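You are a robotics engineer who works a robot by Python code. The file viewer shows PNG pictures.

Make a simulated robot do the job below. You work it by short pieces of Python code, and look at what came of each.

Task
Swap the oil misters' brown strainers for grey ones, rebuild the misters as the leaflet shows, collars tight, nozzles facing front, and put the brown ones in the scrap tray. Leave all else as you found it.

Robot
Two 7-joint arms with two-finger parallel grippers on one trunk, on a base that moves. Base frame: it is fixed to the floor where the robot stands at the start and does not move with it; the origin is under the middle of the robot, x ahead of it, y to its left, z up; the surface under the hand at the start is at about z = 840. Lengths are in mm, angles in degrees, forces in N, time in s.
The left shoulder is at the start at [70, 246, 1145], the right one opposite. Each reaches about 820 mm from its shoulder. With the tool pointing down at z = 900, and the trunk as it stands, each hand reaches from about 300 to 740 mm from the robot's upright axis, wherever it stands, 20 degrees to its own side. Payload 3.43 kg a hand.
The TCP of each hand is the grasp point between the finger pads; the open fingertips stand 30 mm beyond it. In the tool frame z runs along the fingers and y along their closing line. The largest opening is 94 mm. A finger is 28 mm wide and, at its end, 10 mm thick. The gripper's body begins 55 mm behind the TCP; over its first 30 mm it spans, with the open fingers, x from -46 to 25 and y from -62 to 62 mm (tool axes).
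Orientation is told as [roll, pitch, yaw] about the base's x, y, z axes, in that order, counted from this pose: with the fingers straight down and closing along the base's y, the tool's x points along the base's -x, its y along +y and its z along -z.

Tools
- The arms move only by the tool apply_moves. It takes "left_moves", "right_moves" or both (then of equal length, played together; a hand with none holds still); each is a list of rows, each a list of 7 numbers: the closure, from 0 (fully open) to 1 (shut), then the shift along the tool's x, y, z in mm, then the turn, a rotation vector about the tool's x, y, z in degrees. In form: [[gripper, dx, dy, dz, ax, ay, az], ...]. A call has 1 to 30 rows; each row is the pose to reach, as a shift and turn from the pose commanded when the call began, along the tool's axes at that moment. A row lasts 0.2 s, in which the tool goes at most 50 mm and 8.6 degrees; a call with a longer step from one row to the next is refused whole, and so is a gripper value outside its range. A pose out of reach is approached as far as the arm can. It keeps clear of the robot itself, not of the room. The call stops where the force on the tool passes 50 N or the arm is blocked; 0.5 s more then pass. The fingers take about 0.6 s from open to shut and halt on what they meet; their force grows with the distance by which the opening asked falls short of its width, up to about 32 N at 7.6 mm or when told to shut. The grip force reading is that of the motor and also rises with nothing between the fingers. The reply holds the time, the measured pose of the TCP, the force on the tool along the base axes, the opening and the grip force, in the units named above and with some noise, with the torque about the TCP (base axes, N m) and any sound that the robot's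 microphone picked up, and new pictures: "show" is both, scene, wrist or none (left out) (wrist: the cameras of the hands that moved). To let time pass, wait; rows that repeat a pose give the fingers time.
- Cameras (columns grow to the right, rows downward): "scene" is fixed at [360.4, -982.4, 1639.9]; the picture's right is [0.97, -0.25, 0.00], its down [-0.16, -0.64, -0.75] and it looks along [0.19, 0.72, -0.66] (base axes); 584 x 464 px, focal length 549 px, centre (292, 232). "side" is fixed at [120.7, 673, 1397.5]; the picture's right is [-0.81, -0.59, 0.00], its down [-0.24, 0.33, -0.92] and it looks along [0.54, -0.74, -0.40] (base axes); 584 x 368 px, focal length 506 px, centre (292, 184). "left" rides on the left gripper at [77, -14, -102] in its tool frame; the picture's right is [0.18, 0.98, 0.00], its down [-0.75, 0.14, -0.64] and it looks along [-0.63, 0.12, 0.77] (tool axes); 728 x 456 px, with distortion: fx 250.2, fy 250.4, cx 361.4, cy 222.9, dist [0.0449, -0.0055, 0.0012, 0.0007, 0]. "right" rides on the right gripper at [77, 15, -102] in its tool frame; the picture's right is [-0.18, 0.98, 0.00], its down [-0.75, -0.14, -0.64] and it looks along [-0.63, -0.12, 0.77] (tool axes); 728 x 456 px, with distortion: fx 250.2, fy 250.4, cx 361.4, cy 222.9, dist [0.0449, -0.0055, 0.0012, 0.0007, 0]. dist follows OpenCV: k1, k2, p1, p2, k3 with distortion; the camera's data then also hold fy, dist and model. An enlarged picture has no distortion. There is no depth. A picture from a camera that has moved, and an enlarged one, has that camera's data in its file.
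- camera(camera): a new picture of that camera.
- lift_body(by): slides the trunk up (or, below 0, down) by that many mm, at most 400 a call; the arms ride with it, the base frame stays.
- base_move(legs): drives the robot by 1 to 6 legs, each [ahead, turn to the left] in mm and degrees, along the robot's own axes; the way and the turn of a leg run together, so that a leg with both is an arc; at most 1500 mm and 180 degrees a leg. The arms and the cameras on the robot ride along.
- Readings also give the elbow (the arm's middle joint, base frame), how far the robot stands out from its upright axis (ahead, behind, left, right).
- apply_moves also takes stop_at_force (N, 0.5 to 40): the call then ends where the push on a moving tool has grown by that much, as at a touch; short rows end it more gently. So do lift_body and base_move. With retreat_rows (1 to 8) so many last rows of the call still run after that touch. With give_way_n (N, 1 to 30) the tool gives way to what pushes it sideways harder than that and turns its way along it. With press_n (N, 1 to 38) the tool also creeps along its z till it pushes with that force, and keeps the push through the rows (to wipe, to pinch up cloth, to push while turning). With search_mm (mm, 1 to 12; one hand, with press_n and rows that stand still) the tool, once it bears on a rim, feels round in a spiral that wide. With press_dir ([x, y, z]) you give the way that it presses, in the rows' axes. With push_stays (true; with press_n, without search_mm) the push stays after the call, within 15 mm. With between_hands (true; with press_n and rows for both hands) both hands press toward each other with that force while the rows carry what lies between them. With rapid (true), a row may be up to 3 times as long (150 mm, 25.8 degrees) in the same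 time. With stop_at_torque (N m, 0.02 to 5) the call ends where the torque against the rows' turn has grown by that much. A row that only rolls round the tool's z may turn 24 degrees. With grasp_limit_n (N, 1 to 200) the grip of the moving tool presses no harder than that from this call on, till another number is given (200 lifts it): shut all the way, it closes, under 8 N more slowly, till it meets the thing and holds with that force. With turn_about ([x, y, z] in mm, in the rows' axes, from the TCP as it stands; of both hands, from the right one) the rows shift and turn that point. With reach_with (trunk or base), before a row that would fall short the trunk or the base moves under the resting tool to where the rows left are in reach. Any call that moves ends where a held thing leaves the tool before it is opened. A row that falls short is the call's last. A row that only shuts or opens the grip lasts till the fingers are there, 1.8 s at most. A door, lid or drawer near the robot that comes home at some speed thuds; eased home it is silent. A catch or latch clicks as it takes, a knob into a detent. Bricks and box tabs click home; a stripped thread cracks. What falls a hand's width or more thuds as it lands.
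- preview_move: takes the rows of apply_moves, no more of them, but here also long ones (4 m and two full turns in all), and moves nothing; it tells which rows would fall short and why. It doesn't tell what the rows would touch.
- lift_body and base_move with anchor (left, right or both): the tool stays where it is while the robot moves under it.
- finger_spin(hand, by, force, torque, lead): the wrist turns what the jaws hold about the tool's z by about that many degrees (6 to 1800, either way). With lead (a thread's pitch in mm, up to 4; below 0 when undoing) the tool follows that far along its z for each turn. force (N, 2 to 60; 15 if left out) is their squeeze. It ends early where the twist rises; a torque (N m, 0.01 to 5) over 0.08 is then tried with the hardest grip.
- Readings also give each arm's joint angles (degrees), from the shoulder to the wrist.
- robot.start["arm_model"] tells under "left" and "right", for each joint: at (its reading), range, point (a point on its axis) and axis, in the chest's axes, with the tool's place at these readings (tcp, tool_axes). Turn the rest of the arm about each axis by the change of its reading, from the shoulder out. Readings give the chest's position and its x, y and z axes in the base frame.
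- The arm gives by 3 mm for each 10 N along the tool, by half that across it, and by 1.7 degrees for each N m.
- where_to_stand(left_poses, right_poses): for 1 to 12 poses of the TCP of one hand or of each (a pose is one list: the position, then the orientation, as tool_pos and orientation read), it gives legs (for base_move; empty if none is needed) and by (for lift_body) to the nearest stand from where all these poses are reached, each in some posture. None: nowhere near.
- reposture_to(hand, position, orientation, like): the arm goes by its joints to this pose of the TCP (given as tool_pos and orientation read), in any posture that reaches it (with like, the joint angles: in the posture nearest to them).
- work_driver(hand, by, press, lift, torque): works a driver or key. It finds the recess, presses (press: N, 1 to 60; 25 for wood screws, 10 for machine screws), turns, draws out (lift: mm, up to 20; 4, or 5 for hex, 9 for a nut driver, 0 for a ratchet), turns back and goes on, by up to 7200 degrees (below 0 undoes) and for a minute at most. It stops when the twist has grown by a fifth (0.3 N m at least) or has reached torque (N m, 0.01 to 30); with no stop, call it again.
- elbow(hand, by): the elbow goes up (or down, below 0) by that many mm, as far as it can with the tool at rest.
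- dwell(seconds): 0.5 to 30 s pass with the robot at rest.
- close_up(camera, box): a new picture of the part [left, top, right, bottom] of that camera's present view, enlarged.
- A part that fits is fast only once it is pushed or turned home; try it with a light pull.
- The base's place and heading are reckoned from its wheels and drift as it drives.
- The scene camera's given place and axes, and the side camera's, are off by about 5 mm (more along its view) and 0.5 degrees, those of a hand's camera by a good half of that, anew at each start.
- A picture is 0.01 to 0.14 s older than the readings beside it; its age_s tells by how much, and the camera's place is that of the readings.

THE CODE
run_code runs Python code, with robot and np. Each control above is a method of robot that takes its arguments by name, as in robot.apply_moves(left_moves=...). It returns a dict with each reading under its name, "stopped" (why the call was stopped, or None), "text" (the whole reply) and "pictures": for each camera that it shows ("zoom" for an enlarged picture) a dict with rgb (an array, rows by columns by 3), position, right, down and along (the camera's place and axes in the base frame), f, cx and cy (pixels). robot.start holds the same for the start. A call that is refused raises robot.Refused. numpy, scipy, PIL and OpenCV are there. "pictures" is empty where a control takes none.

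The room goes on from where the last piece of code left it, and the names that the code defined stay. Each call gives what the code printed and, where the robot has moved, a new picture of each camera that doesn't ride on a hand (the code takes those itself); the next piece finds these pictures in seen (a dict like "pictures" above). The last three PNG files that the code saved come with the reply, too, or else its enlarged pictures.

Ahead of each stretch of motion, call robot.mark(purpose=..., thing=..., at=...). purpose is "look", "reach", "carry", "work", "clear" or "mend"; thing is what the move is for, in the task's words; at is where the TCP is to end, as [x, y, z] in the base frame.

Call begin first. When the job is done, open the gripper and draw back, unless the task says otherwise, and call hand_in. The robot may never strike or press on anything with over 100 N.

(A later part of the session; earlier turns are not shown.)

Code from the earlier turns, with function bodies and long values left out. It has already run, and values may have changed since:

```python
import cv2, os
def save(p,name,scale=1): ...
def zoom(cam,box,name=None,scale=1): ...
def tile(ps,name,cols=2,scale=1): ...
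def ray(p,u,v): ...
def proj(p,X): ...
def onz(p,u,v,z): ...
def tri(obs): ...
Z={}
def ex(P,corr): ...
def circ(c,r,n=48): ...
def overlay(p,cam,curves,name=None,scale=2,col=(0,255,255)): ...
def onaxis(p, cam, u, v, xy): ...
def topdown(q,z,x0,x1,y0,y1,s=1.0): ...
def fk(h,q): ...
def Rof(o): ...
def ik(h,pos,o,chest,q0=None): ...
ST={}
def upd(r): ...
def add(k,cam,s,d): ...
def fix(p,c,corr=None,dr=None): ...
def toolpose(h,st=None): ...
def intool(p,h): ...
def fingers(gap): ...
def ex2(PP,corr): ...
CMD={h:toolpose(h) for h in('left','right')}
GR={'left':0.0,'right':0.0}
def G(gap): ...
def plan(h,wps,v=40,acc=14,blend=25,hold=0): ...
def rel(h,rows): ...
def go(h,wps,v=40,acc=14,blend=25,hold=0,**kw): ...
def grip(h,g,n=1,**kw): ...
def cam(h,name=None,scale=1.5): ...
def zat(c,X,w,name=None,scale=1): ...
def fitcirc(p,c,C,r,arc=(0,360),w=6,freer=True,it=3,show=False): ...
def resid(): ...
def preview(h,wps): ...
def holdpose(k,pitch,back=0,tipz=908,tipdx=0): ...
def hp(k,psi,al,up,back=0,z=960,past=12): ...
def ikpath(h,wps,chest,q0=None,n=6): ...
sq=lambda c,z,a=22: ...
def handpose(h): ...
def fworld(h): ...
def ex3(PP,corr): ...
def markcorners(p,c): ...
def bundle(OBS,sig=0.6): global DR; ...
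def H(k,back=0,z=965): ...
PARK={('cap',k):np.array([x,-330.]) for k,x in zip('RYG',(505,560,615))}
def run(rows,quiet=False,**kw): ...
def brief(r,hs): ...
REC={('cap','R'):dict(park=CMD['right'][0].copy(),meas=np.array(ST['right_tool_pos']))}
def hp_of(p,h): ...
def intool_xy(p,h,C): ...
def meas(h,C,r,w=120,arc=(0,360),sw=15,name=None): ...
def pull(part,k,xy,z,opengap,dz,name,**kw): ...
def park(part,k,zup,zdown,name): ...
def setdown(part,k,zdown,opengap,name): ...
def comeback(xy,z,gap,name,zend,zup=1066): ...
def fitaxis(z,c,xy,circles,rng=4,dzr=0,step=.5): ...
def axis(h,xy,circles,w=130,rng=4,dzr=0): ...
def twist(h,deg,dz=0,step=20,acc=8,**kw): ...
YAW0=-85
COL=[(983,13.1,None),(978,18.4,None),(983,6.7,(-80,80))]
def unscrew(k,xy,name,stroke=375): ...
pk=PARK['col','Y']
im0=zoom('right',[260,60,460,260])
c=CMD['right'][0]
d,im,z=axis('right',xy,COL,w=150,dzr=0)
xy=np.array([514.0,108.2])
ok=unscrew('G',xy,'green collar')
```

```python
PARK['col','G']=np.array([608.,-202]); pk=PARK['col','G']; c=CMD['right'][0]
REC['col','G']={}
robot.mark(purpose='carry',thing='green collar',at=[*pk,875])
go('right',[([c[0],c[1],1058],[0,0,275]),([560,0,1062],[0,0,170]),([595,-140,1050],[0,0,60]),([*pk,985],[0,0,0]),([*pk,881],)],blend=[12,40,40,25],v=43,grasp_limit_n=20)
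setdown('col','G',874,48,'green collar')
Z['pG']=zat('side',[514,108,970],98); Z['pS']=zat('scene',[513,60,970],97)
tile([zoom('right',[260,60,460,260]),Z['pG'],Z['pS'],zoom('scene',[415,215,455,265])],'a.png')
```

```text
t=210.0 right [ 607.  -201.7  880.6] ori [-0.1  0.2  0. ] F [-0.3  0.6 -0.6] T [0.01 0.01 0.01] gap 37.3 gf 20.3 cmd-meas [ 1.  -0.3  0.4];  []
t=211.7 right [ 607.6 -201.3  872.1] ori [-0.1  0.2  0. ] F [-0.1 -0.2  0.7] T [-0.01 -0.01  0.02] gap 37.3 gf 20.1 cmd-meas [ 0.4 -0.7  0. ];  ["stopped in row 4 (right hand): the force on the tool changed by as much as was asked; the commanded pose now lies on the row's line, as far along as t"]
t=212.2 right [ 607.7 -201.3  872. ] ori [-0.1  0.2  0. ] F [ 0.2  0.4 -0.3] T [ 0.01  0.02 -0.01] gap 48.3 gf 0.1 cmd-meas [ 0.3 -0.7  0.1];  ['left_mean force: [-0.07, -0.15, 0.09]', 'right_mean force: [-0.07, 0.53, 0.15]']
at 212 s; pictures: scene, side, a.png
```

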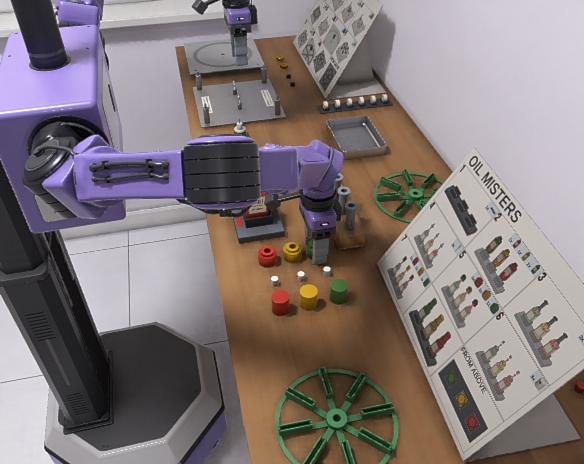

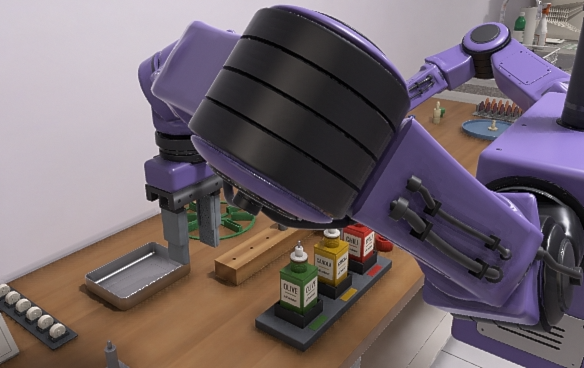

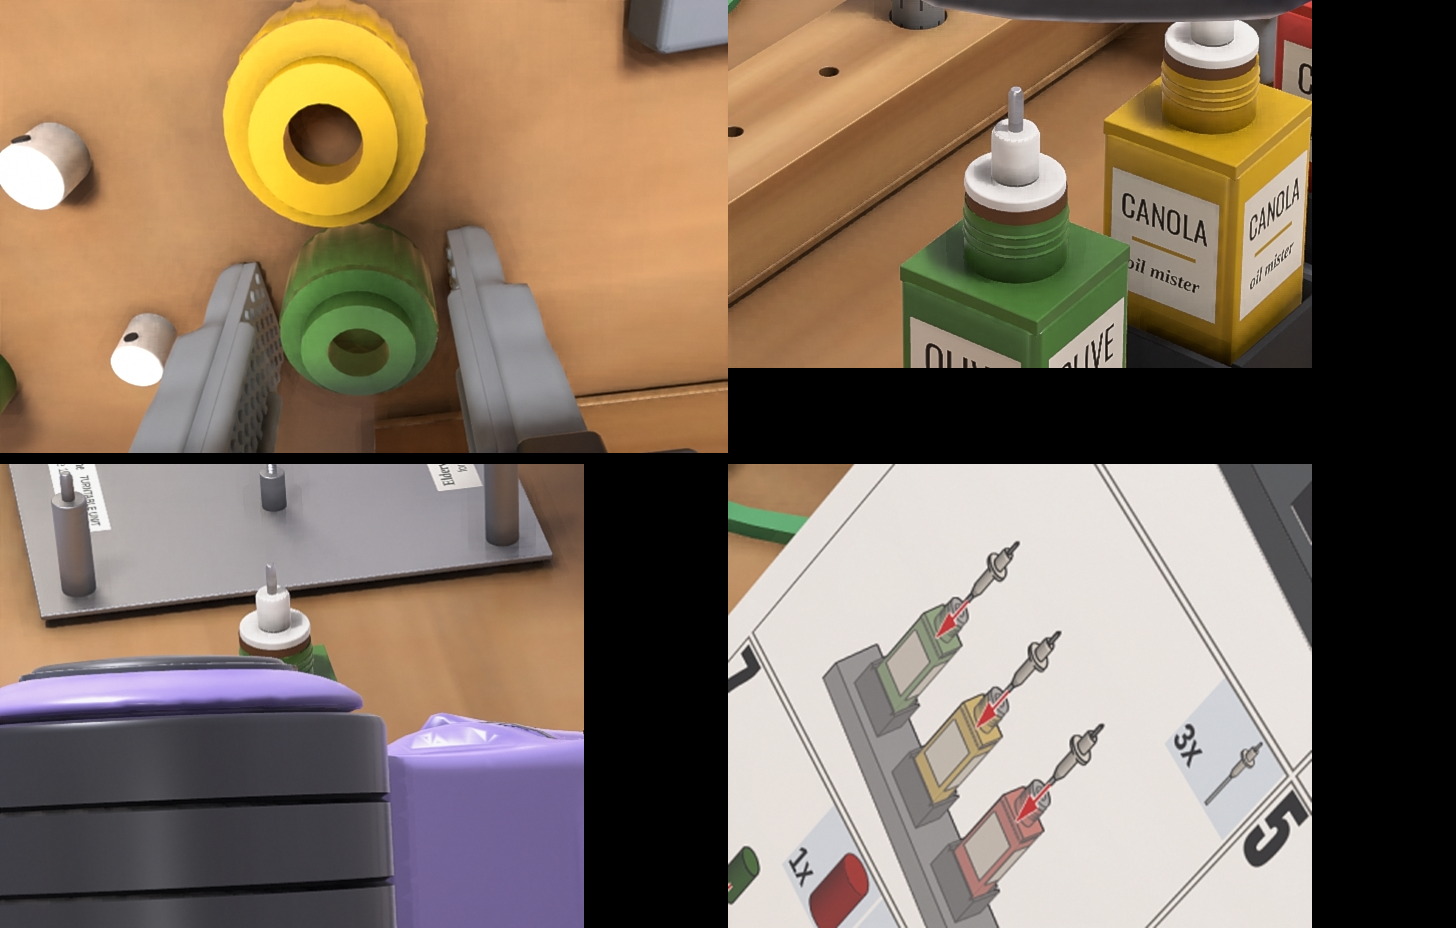

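```python
z=Z['pG']; Xs,e=tri([(fix(z,'side'),288,90),(fix(Z['pS'],'scene'),271,566-464)]); print('stem top',Xs,e)
a=Xs[:2]
for nm,(u,v) in {'body topL':(265,129),'body topR':(312,129),'flange top L':(237,177),'flange top R':(339,177),'bottle corner':(173,266)}.items(): print(nm,onaxis(z,'side',u,v,a))
q=fix(z,'side'); dirc=(q['position'][:2]-a); dirc/=np.linalg.norm(dirc)
for nm,v,r in(('flange top',203,13),('flange bottom',212,13),('brown bottom',226,13),('neck bottom',281,13)): print(nm,onaxis(z,'side',288,v,a+dirc*r))
c=CMD['right'][0]; xy=np.array([510.,-82])
robot.mark(purpose='reach',thing='red pump',at=[*xy,1007])
go('right',[([c[0],c[1],975],),([560,-150,1052],None,G(36)),([*xy,1052],None,G(26)),([*xy,1038],)],blend=[35,30,10],grasp_limit_n=12)
z=zat('right',[*xy,975],130); save(z,'a.png',1.5); Z['t']=z
```

```text
stem top [515.76 107.44 997.63] [0.2, 0.2]
body topL (np.float64(985.9204318584138), np.float64(6.079083731826898))
body topR (np.float64(986.1121432192331), np.float64(6.274802278617601))
flange top L (np.float64(971.2366441011243), np.float64(13.396607822084388))
flange top R (np.float64(971.6670874473854), np.float64(13.60990006634652))
bottle corner (np.float64(943.8404458787121), np.float64(30.49228807016512))
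flange top (np.float64(971.4366687691133), np.float64(0.18707102755407673))
flange bottom (np.float64(968.687713120953), np.float64(0.2140482322963417))
brown bottom (np.float64(964.3961599669213), np.float64(0.25616392972291757))
neck bottom (np.float64(947.3527536774691), np.float64(0.42342188691883537))
t=214.8 right [ 512.   -82.8 1038.5] ori [ 0.1 -0.1 -0.1] F [-1.   0.7 -0.2] T [ 0.   -0.01  0.01] gap 26.1 gf 0.1 cmd-meas [-2.   0.8 -0.5];  []
at 215 s; pictures: scene, side, a.png
```

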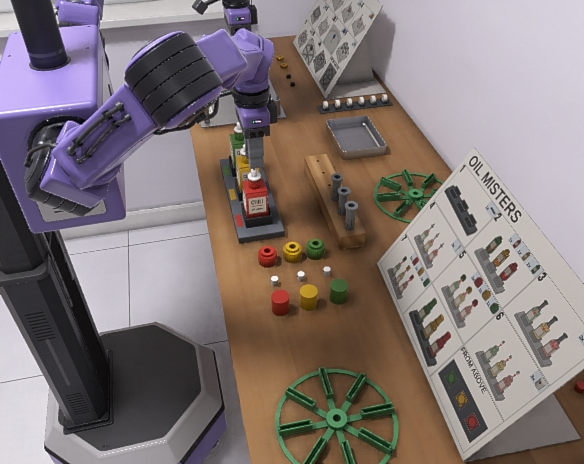

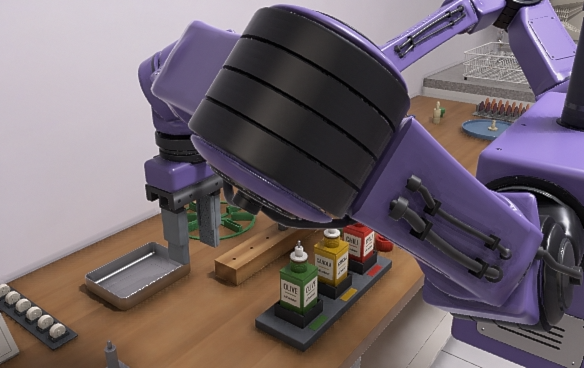

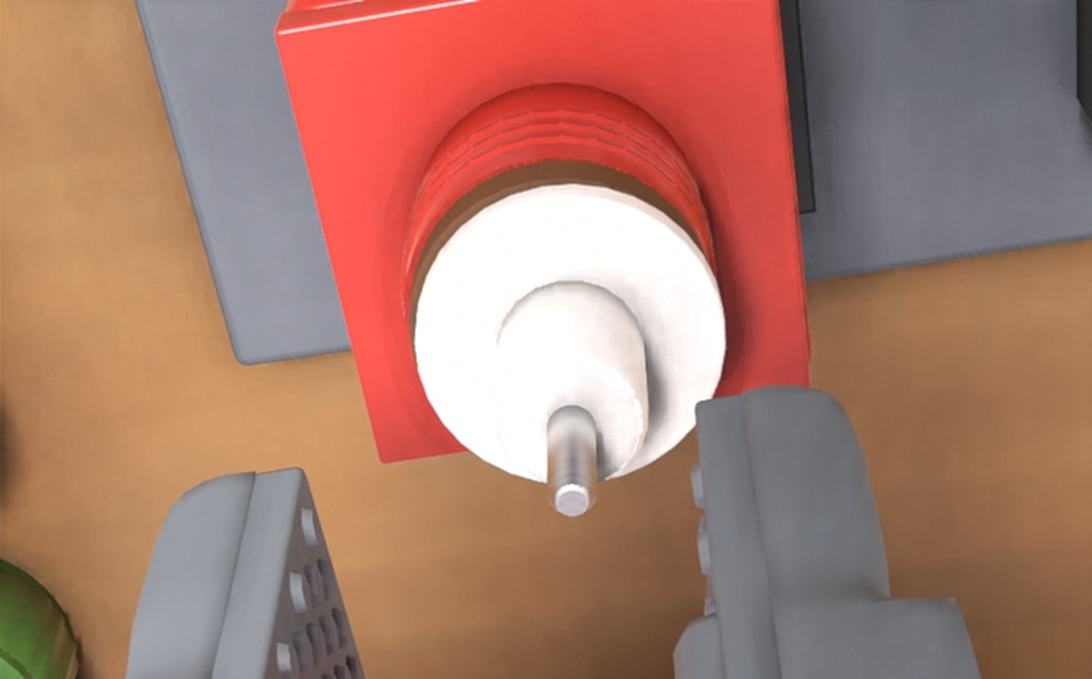

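```python
PUMP=[(971.5,13.3,(85,275)),(968.7,13.3,(-70,70)),(964.6,13.3,(-60,60)),(971.5,6.1,(-60,60)),(998.5,1.3,None)]
d,im,z=axis('right',xy,PUMP,w=130,dzr=4); d0,im0,z=axis('right',xy,PUMP,w=130,dzr=0)
zs=zat('scene',[*xy,975],97); o,s=fitaxis(zs,'scene',xy,PUMP[:3],4,0); print(o)
tile([im,im0,overlay(zs,'scene',fworld('right')+[circ([*o[:2],zz],r) for zz,r,_ in PUMP],scale=1)],'a.png')
```

```text
axis [513.   -80.5   -0.75] score 1.05 rel hand [-0.74  3.13] hand [ 513.74  -83.63 1039.96]
axis [512.8 -80.4   0. ] score 1.09 rel hand [-0.94  3.23] hand [ 513.74  -83.63 1039.96]
[510.9 -79.6   0. ]
at 215 s; pictures: a.png
```

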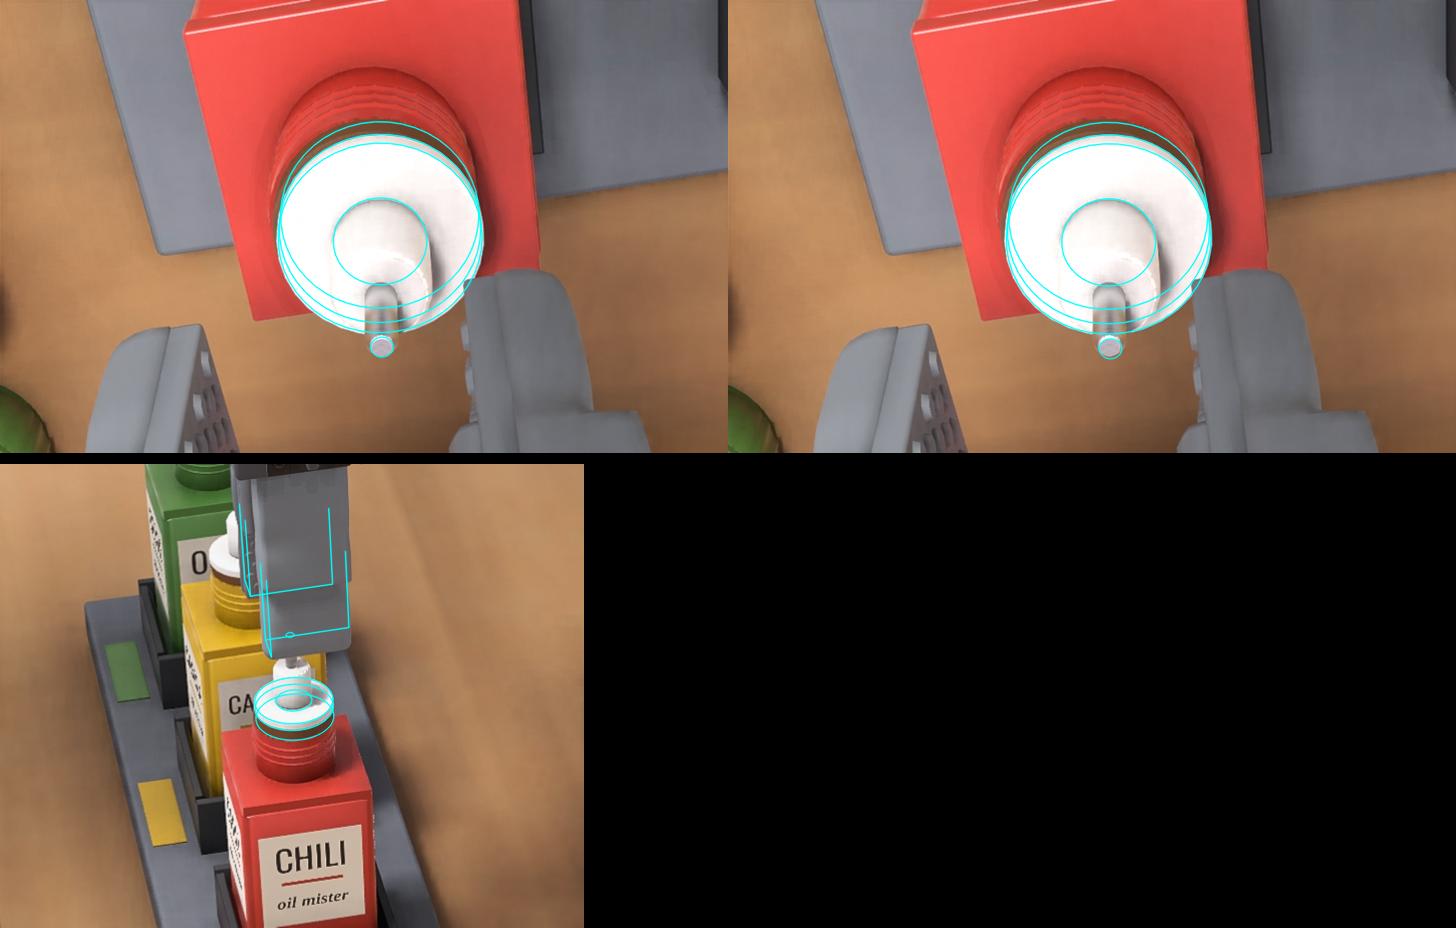

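```python
xy=CMD['right'][0][:2]+[-0.9,3.0]
go('right',[([*xy,1006],None,G(22))],v=18)
grip('right',1.0,grasp_limit_n=12)
c=CMD['right'][0].copy(); REC['pump','R']=dict(cmd=c,meas=np.array(ST['right_tool_pos']))
robot.mark(purpose='carry',thing='red pump',at=[690.5,-33,970])
go('right',[(c+[0,0,35],)],v=12,acc=6)
tile([zoom('right',[260,60,460,260]),zat('scene',[*xy,985],97)],'a.png')
```

```text
t=216.5 right [ 510.2  -79.2 1006.7] ori [ 0.   0.  -0.1] F [-0.2  0.2 -0.6] T [-0.01  0.   -0.02] gap 24.7 gf 0.0 cmd-meas [-1.1  0.2 -0.7];  []
t=217.8 right [ 509.1  -78.6 1006.3] ori [ 0.   0.  -0.1] F [-1.   0.8 -0.6] T [-0.01  0.01  0.  ] gap 11.7 gf 11.4 cmd-meas [ 0.  -0.4 -0.3];  ['left_mean force: [0.01, -0.19, 0.03]', 'right_mean force: [0.01, -0.04, -0.11]']
t=219.4 right [ 508.8  -78.3 1041.7] ori [ 0.   0.  -0.1] F [-0.3  0.5  0.9] T [ 0.01  0.02 -0.03] gap 11.7 gf 11.3 cmd-meas [ 0.3 -0.7 -0.7];  []
at 219 s; pictures: scene, side, a.png
```

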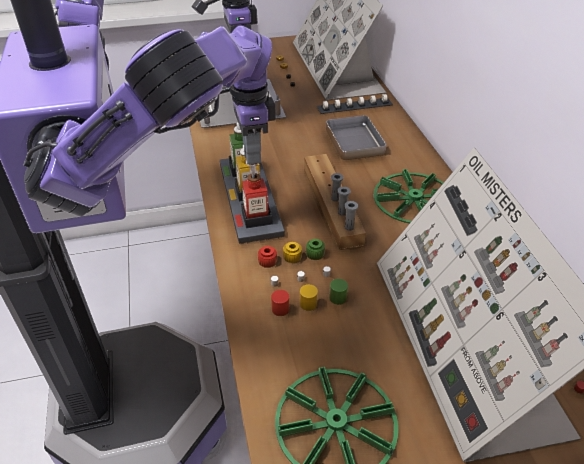

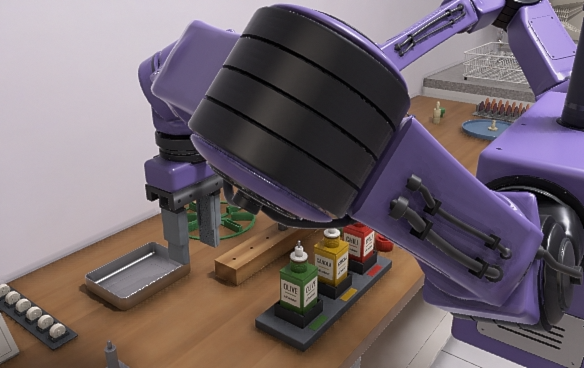

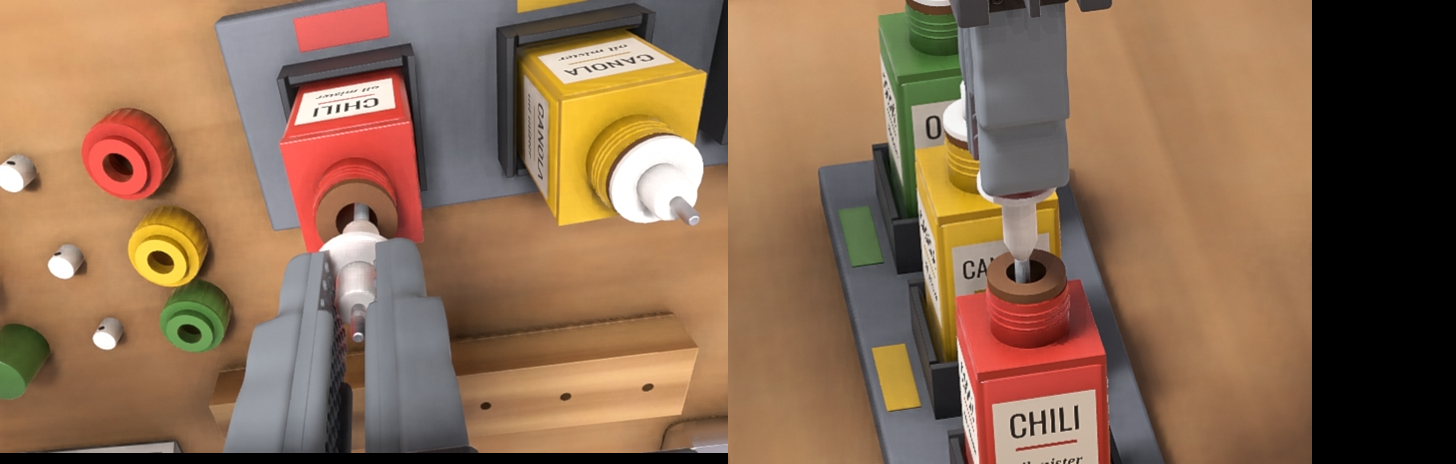

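```python
HOLE={'R':np.array([690.5,-33.1]),'Y':np.array([691.8,16.8]),'G':np.array([692.7,66.8])}
hx=HOLE['R']
go('right',[(c+[0,0,118],),([*hx,1105],),([*hx,1028],)],blend=[12,50])
za=zat('right',[*hx,900],100); zb=zat('scene',[*hx,930],97); tile([za,zb],'a.png',scale=1.3)
print(handpose('right')[0])
```

```text
t=222.2 right [ 689.8  -33.1 1027. ] ori [-0.2  0.2  0. ] F [1.2 0.2 0. ] T [ 0.   -0.01 -0.01] gap 11.7 gf 11.9 cmd-meas [0.7 0.  1. ];  []
[ 691.65  -33.06 1027.83]
at 222 s; pictures: scene, side, a.png
```

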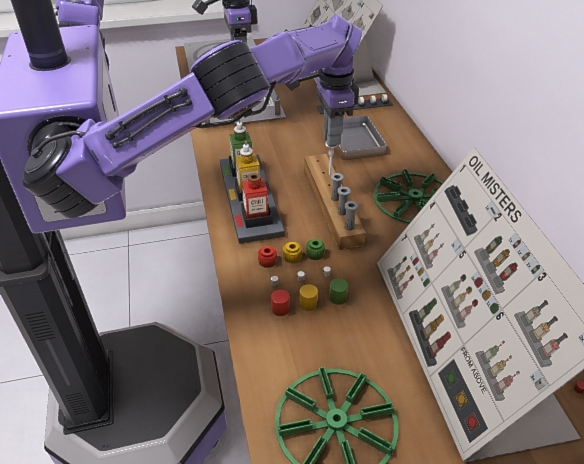

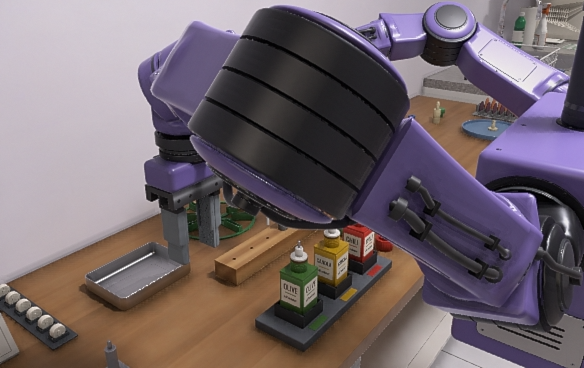

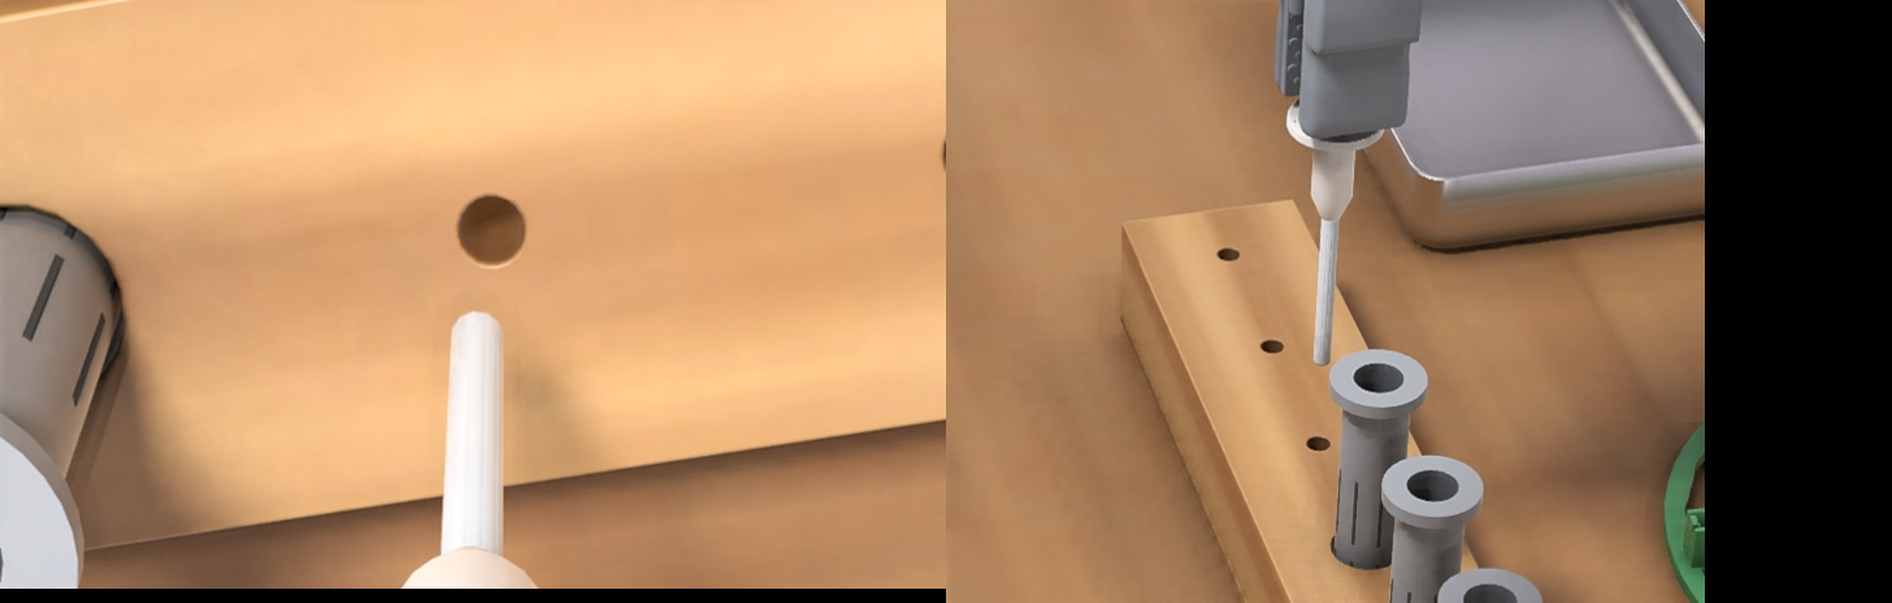

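```python
qa=fix(za,'right'); qb=fix(zb,'scene')
T,e1=tri([(qa,476.5/1.3,334/1.3),(qb,(1322-946.4)/1.3,360.5/1.3)]); Hh,e2=tri([(qa,491.5/1.3,231/1.3),(qb,(1318-946.4)/1.3,443/1.3)])
print(T,e1,Hh,e2,T-Hh)
print('hole r',fitcirc(za,'right',Hh,3,w=4))
def pair(qa,qb,ta,tb,ha,hb,zh=878.5):
    """offset from part end to target, each camera anchored on the target"""
    A=onz(qa,*ha,zh); B=onz(qb,*hb,zh); qb2=dict(qb); qb2['position']=qb['position']+(A-B)
    T,e=tri([(qa,*ta),(qb2,*tb)]); return A-T,e,T
print(pair(qa,qb,(476.5/1.3,334/1.3),((1322-946.4)/1.3,360.5/1.3),(491.5/1.3,231/1.3),((1318-946.4)/1.3,443/1.3)))
```

```text
[690.72 -32.81 909.26] [0.3, 0.3] [691.5  -31.55 878.73] [0.5, 0.5] [-0.78 -1.26 30.53]
hole r (array([692.  , -31.56, 878.73]), 3.5, 0.03)
(array([  0.76,   1.26, -30.51]), [0.2, 0.2], array([691.32, -32.87, 909.01]))
at 222 s; pictures: none, as the robot has not moved
```

```python
xy=CMD['right'][0][:2]+[0.8,1.3]
go('right',[([*xy,1001.5],)],v=14,acc=7)
za=zat('right',[*hx,885],60); zb=zat('scene',[*hx,890],50); tile([za,zb],'a.png',scale=1)
```

```text
t=223.3 right [ 691.   -31.1 1001.9] ori [-0.2  0.1  0. ] F [ 0.  -0.3  0. ] T [-0.01 -0.02  0.  ] gap 11.7 gf 11.4 cmd-meas [ 0.3 -0.7 -0.4];  []
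at 223 s; pictures: scene, side, a.png
```

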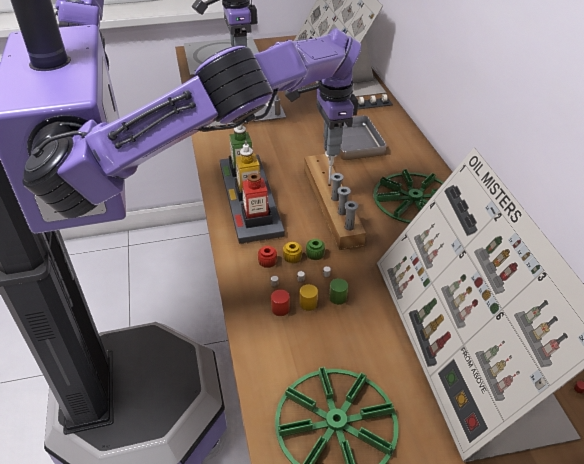

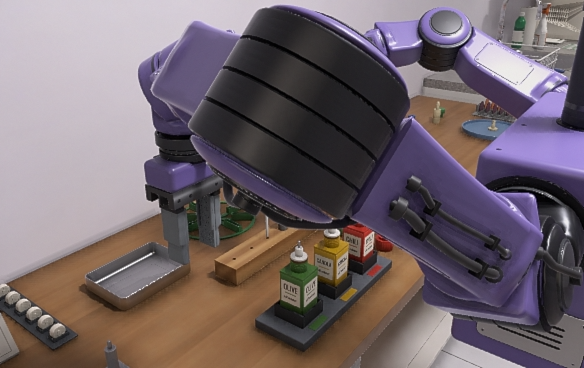

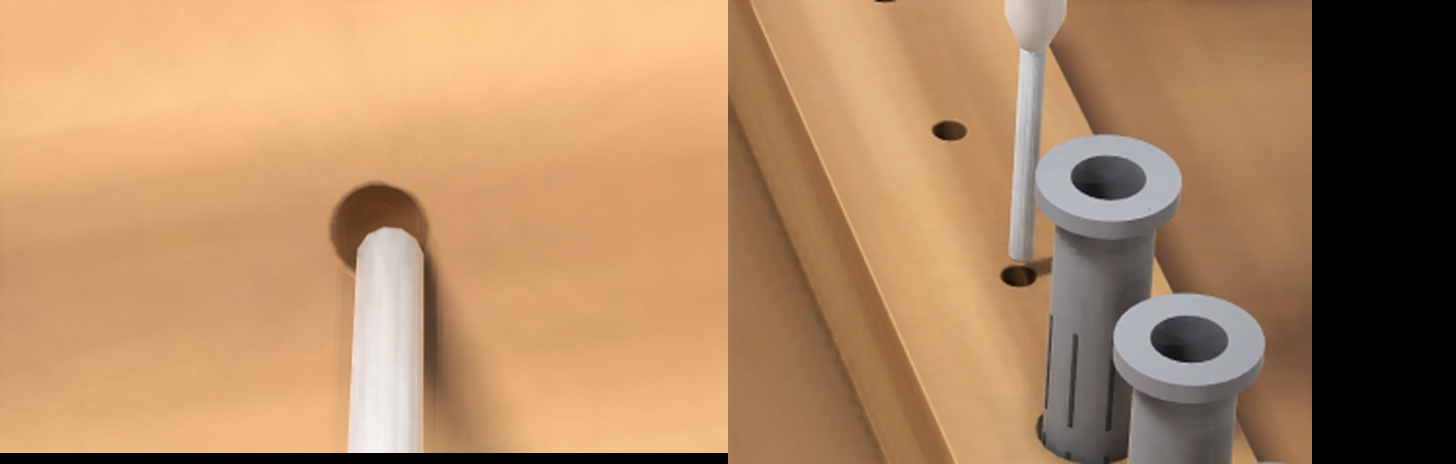

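```python
d,e,T=pair(fix(za,'right'),fix(zb,'scene'),(389,259),(1021-728,256),(379,229),(1018-728,276)); print(d,e)
xy=CMD['right'][0][:2]+d[:2]
go('right',[([*xy,999],),([*xy,960],)],v=4.5,acc=2,blend=1,stop_at_force=2.5)
tile([zat('right',[*hx,900],130),zat('scene',[*hx,910],97)],'a.png')
```

```text
[-0.68 -0.64 -4.3 ] [0.1, 0.1]
t=226.2 right [690.1 -31.9 962.7] ori [-0.2  0.2  0. ] F [-0.2 -0.2  1.2] T [0.05 0.01 0.02] gap 11.7 gf 11.7 cmd-meas [ 0.5 -0.5 -0. ];  ["stopped in row 12 (right hand): the force on the tool changed by as much as was asked; the commanded pose now lies on the row's line, as far along as "]
at 226 s; pictures: scene, side, a.png
```

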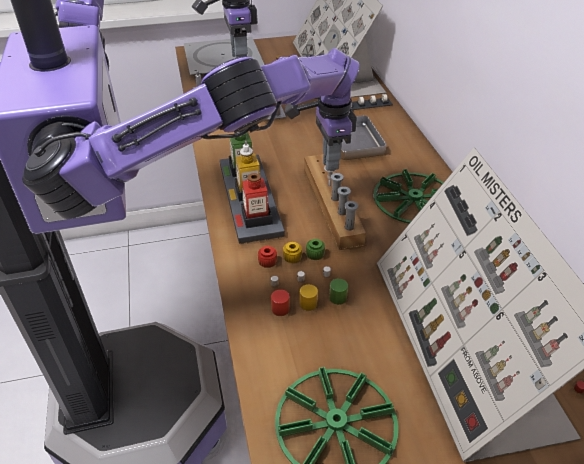

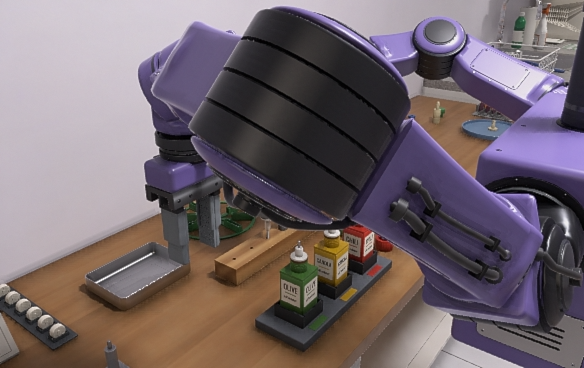

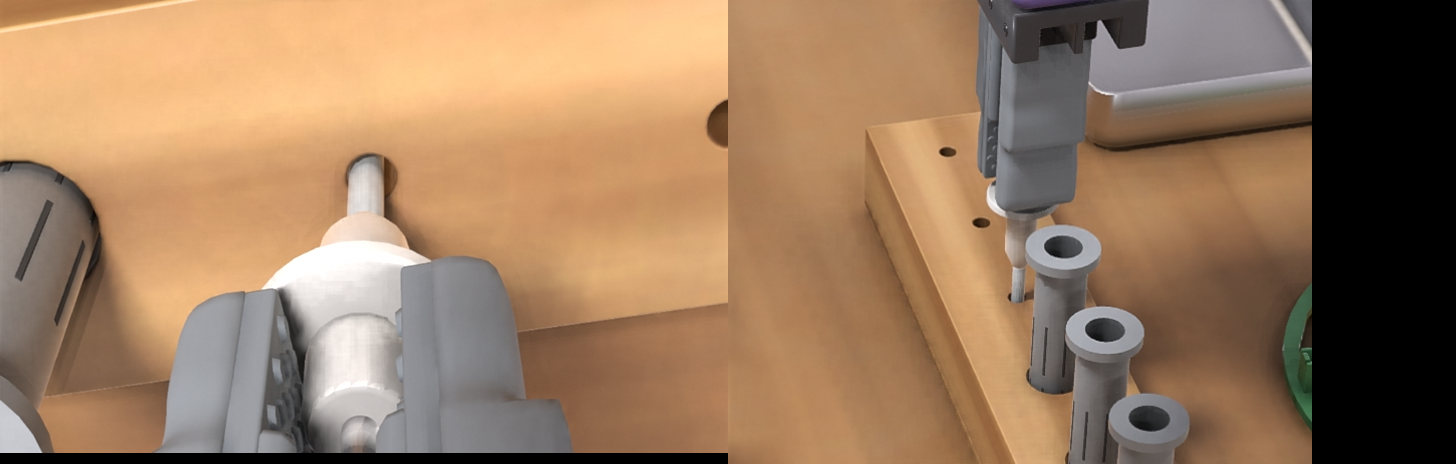

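```python
REC['pump','R'].update(park=CMD['right'][0].copy(),pmeas=np.array(ST['right_tool_pos']))
robot.mark(purpose='clear',thing='red pump',at=[*hx,1010])
grip('right',G(28))
def topump(k,xy,name):
    c=CMD['right'][0]
    robot.mark(purpose='reach',thing=name,at=[*xy,1006])
    go('right',[([c[0],c[1],1020],),([590,(c[1]+xy[1])/2,1055],),([*xy,1055],None,G(26)),([*xy,1038],)],blend=[20,40,12])
    return axis('right',xy,PUMP,w=130,dzr=0,rng=5)
d,im,z=topump('Y',np.array([512.,13.5]),'yellow pump')
tile([im,zat('scene',[*hx,910],97)],'a.png')
```

```text
t=226.8 right [689.6 -32.3 963.4] ori [-0.2  0.2  0. ] F [ 0.5  1.  -0.2] T [-0.03  0.02 -0.02] gap 27.7 gf 0.0 cmd-meas [ 1.  -0.1 -0.7];  ['left_mean force: [-0.06, -0.28, -0.16]', 'right_mean force: [0.0, -0.15, 0.28]']
t=229.4 right [ 511.4   13.  1038.2] ori [-0.1  0.1  0.1] F [ 0.8 -0.4 -0.3] T [0.02 0.   0.01] gap 25.7 gf 0.1 cmd-meas [ 0.6  0.5 -0.2];  []
axis [513.7  13.9   0. ] score 1.08 rel hand [-0.65  1.27] hand [ 514.35   12.63 1039.68]
at 229 s; pictures: scene, side, a.png
```

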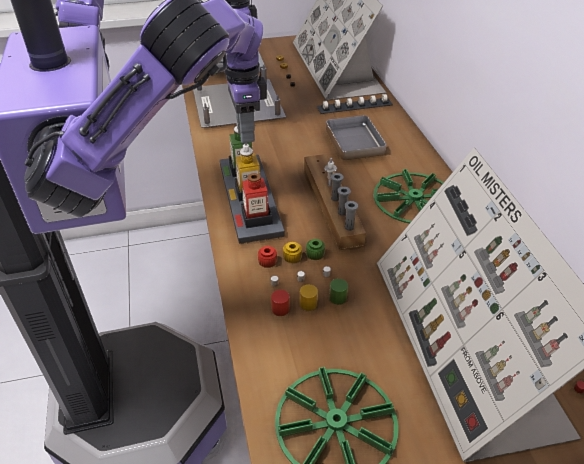

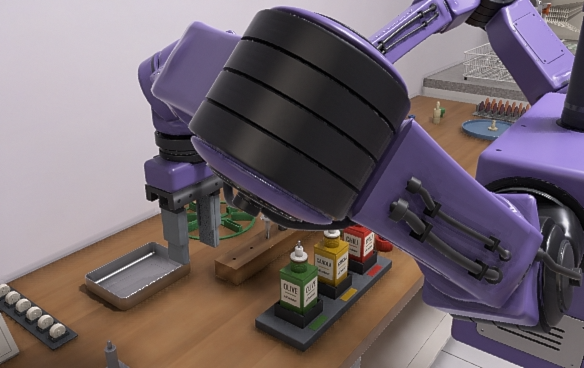

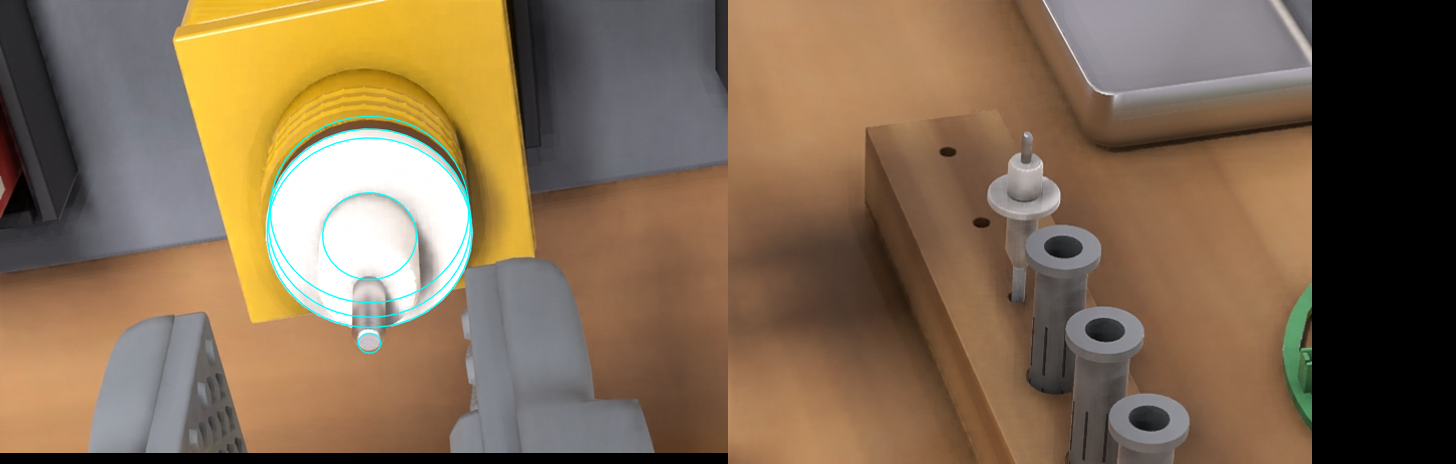

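```python
def liftpump(k,d,name):
    xy=CMD['right'][0][:2]+d
    go('right',[([*xy,1006],None,G(22))],v=18)
    grip('right',1.0,grasp_limit_n=12)
    c=CMD['right'][0].copy(); REC['pump',k]=dict(cmd=c,meas=np.array(ST['right_tool_pos']))
    hx=HOLE[k]+[0.1,0.7]
    robot.mark(purpose='carry',thing=name,at=[*hx,963])
    rows=plan('right',[(c+[0,0,104],),([*hx,1100],),([*hx,1003.5],)],blend=[12,45],v=34,acc=10)
    run({'right':rows})
    za=zat('right',[*hx,885],60); zb=zat('scene',[*hx,890],50); tile([za,zb,zat('scene',[*c[:2],960],97)],'a.png')
    return za,zb
za,zb=liftpump('Y',d,'yellow pump')
```

```text
t=230.5 right [ 510.    15.4 1007.6] ori [0.1 0.1 0.1] F [-0.4  0.2  0.7] T [ 0.03 -0.03 -0.01] gap 21.9 gf 0.1 cmd-meas [ 1.3 -0.6 -1.6];  []
t=231.8 right [ 512.1   15.6 1005.4] ori [0.1 0.1 0.1] F [-1.2  0.1  0.3] T [0.02 0.01 0.02] gap 11.7 gf 11.1 cmd-meas [-0.8 -0.8  0.6];  ['left_mean force: [-0.03, -0.05, -0.22]', 'right_mean force: [0.16, -0.12, 0.06]']
t=235.1 right [ 692.6   20.9 1004.4] ori [0.  0.2 0. ] F [-0.3 -0.8 -0.9] T [0.03 0.   0.  ] gap 11.7 gf 10.3 cmd-meas [-0.7 -3.4 -0.9];  []
at 235 s; pictures: scene, side, a.png
```

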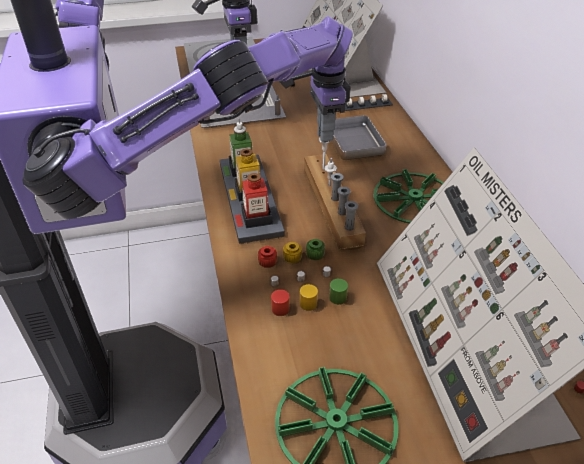

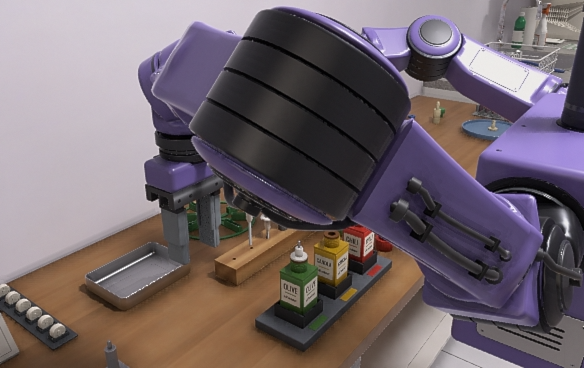

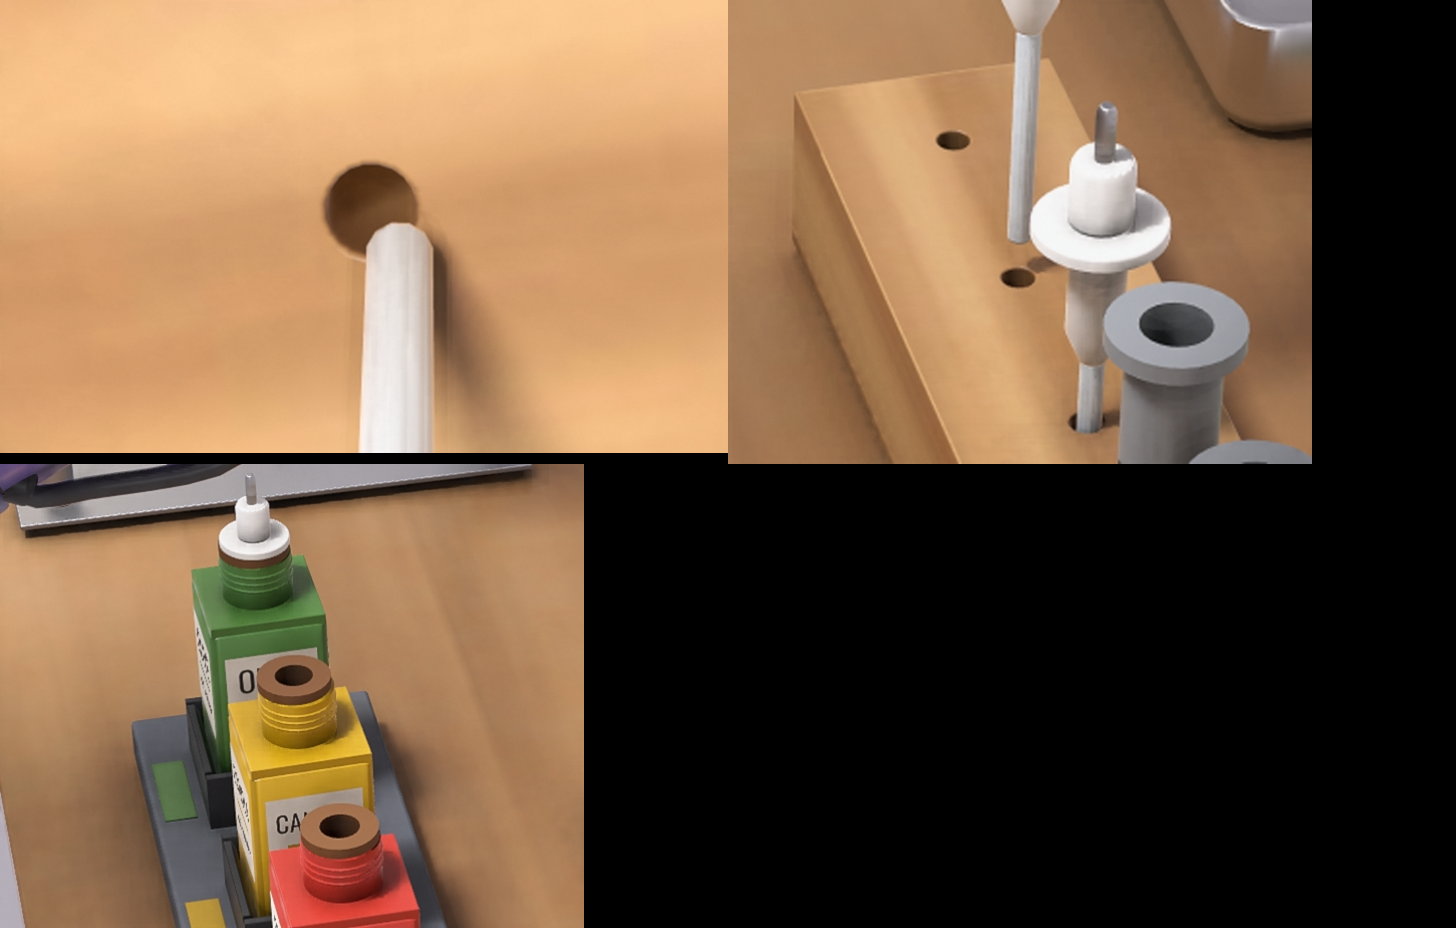

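```python
print(pair(fix(za,'right'),fix(zb,'scene'),(399,255),(1018-728,237),(371,209),(1018-728,278)))
print(ST['chest position'],ST['chest axes'])
r=upd(robot.dwell(seconds=0.5)); brief(r,['right']); print(ST['chest position'],ST['chest axes'])
hx=HOLE['Y']
za=zat('right',[*hx,885],60); zb=zat('scene',[*hx,890],50); tile([za,zb],'a.png')
```

```text
(array([-0.44, -2.09, -8.62]), [0.1, 0.1], array([693.55,  19.76, 887.12]))
[123.9, 0.5, 1141.2] [[1.0, -0.0005, -0.0001], [0.0005, 1.0, -0.0001], [0.0001, 0.0001, 1.0]]
t=235.6 right [ 692.5   21.2 1004.6] ori [0.1 0.1 0.1] F [ 0.7 -0.7 -0.4] T [0.02 0.02 0.01] gap 11.7 gf 10.5 cmd-meas [-0.6 -3.7 -1.1];  ['left_mean force: [-0.12, 0.0, 0.2]', 'right_mean force: [0.14, -0.14, 0.09]']
[123.9, 0.6, 1141.2] [[1.0, -0.0005, -0.0001], [0.0005, 1.0, -0.0001], [0.0001, 0.0001, 1.0]]
at 236 s; pictures: scene, side, a.png
```

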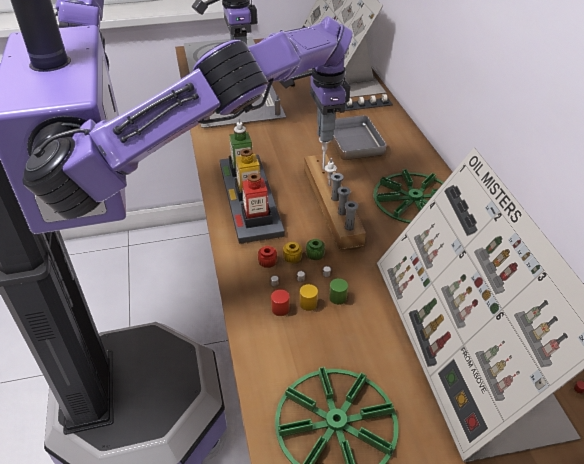

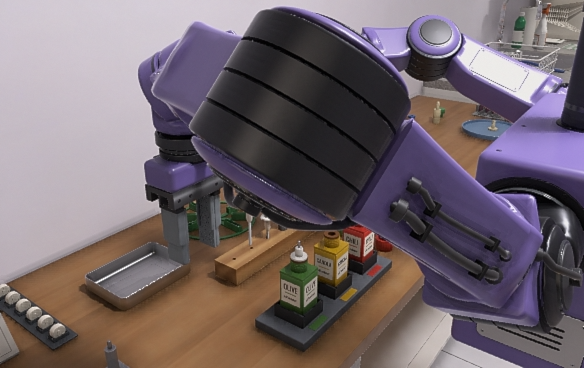

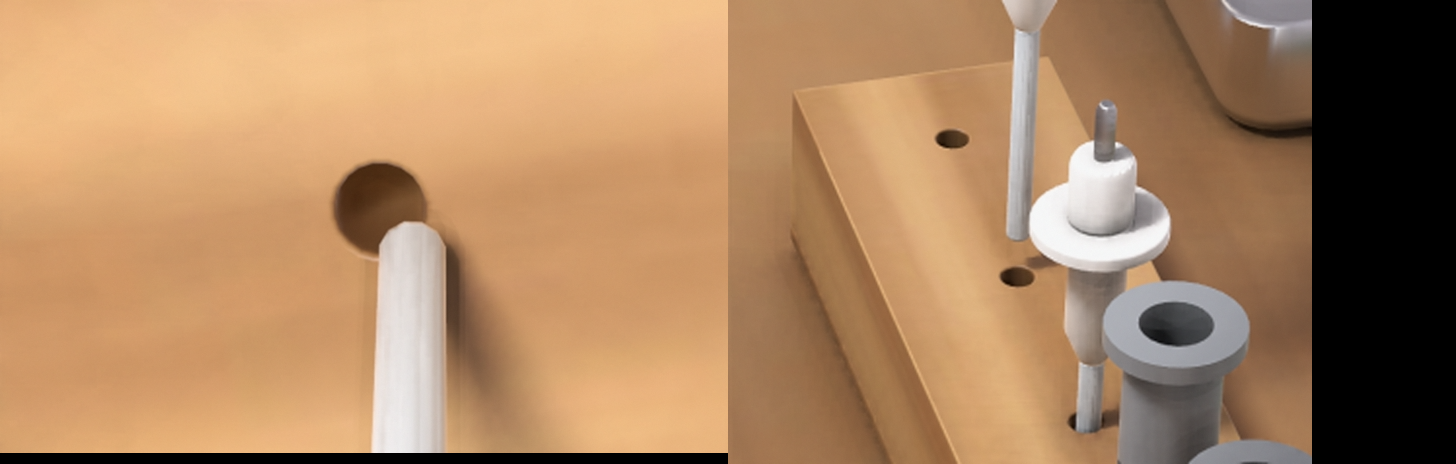

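```python
def findtube(za,zb,hx):
    """tube end and hole in the hand and scene close-ups"""
    qa=fix(za,'right'); qb=fix(zb,'scene')
    a=za['rgb'].astype(int); m=((a.max(2)-a.min(2))<38)&(a.mean(2)>150)
    n,lab,stt,_=cv2.connectedComponentsWithStats(m.astype(np.uint8)); k=lab[-3][lab[-3]>0]; k=np.bincount(k).argmax()
    ys,xs=np.where(lab==k); top=ys.min(); w=(ys==top+45).sum(); row=xs[ys==top+35]; ta=(row.mean()+.5,top+w/2)
    hb=proj(qb,[*hx,878.5])[0]; g=zb['rgb'].mean(2); yy,xx=np.mgrid[:g.shape[0],:g.shape[1]]
    return ta
c=CMD['right'][0]
go('right',[(c+[-0.4,-2.3,-6],)],v=4)
za=zat('right',[*hx,885],60); zb=zat('scene',[*hx,890],50); tile([za,zb],'a.png')
```

```text
t=236.3 right [690.6  16.4 998.7] ori [0.1 0.1 0.1] F [ 0.1  0.  -0.2] T [-0.02 -0.04  0.02] gap 11.7 gf 10.9 cmd-meas [ 0.9 -1.2 -1.2];  []
at 236 s; pictures: scene, side, a.png
```

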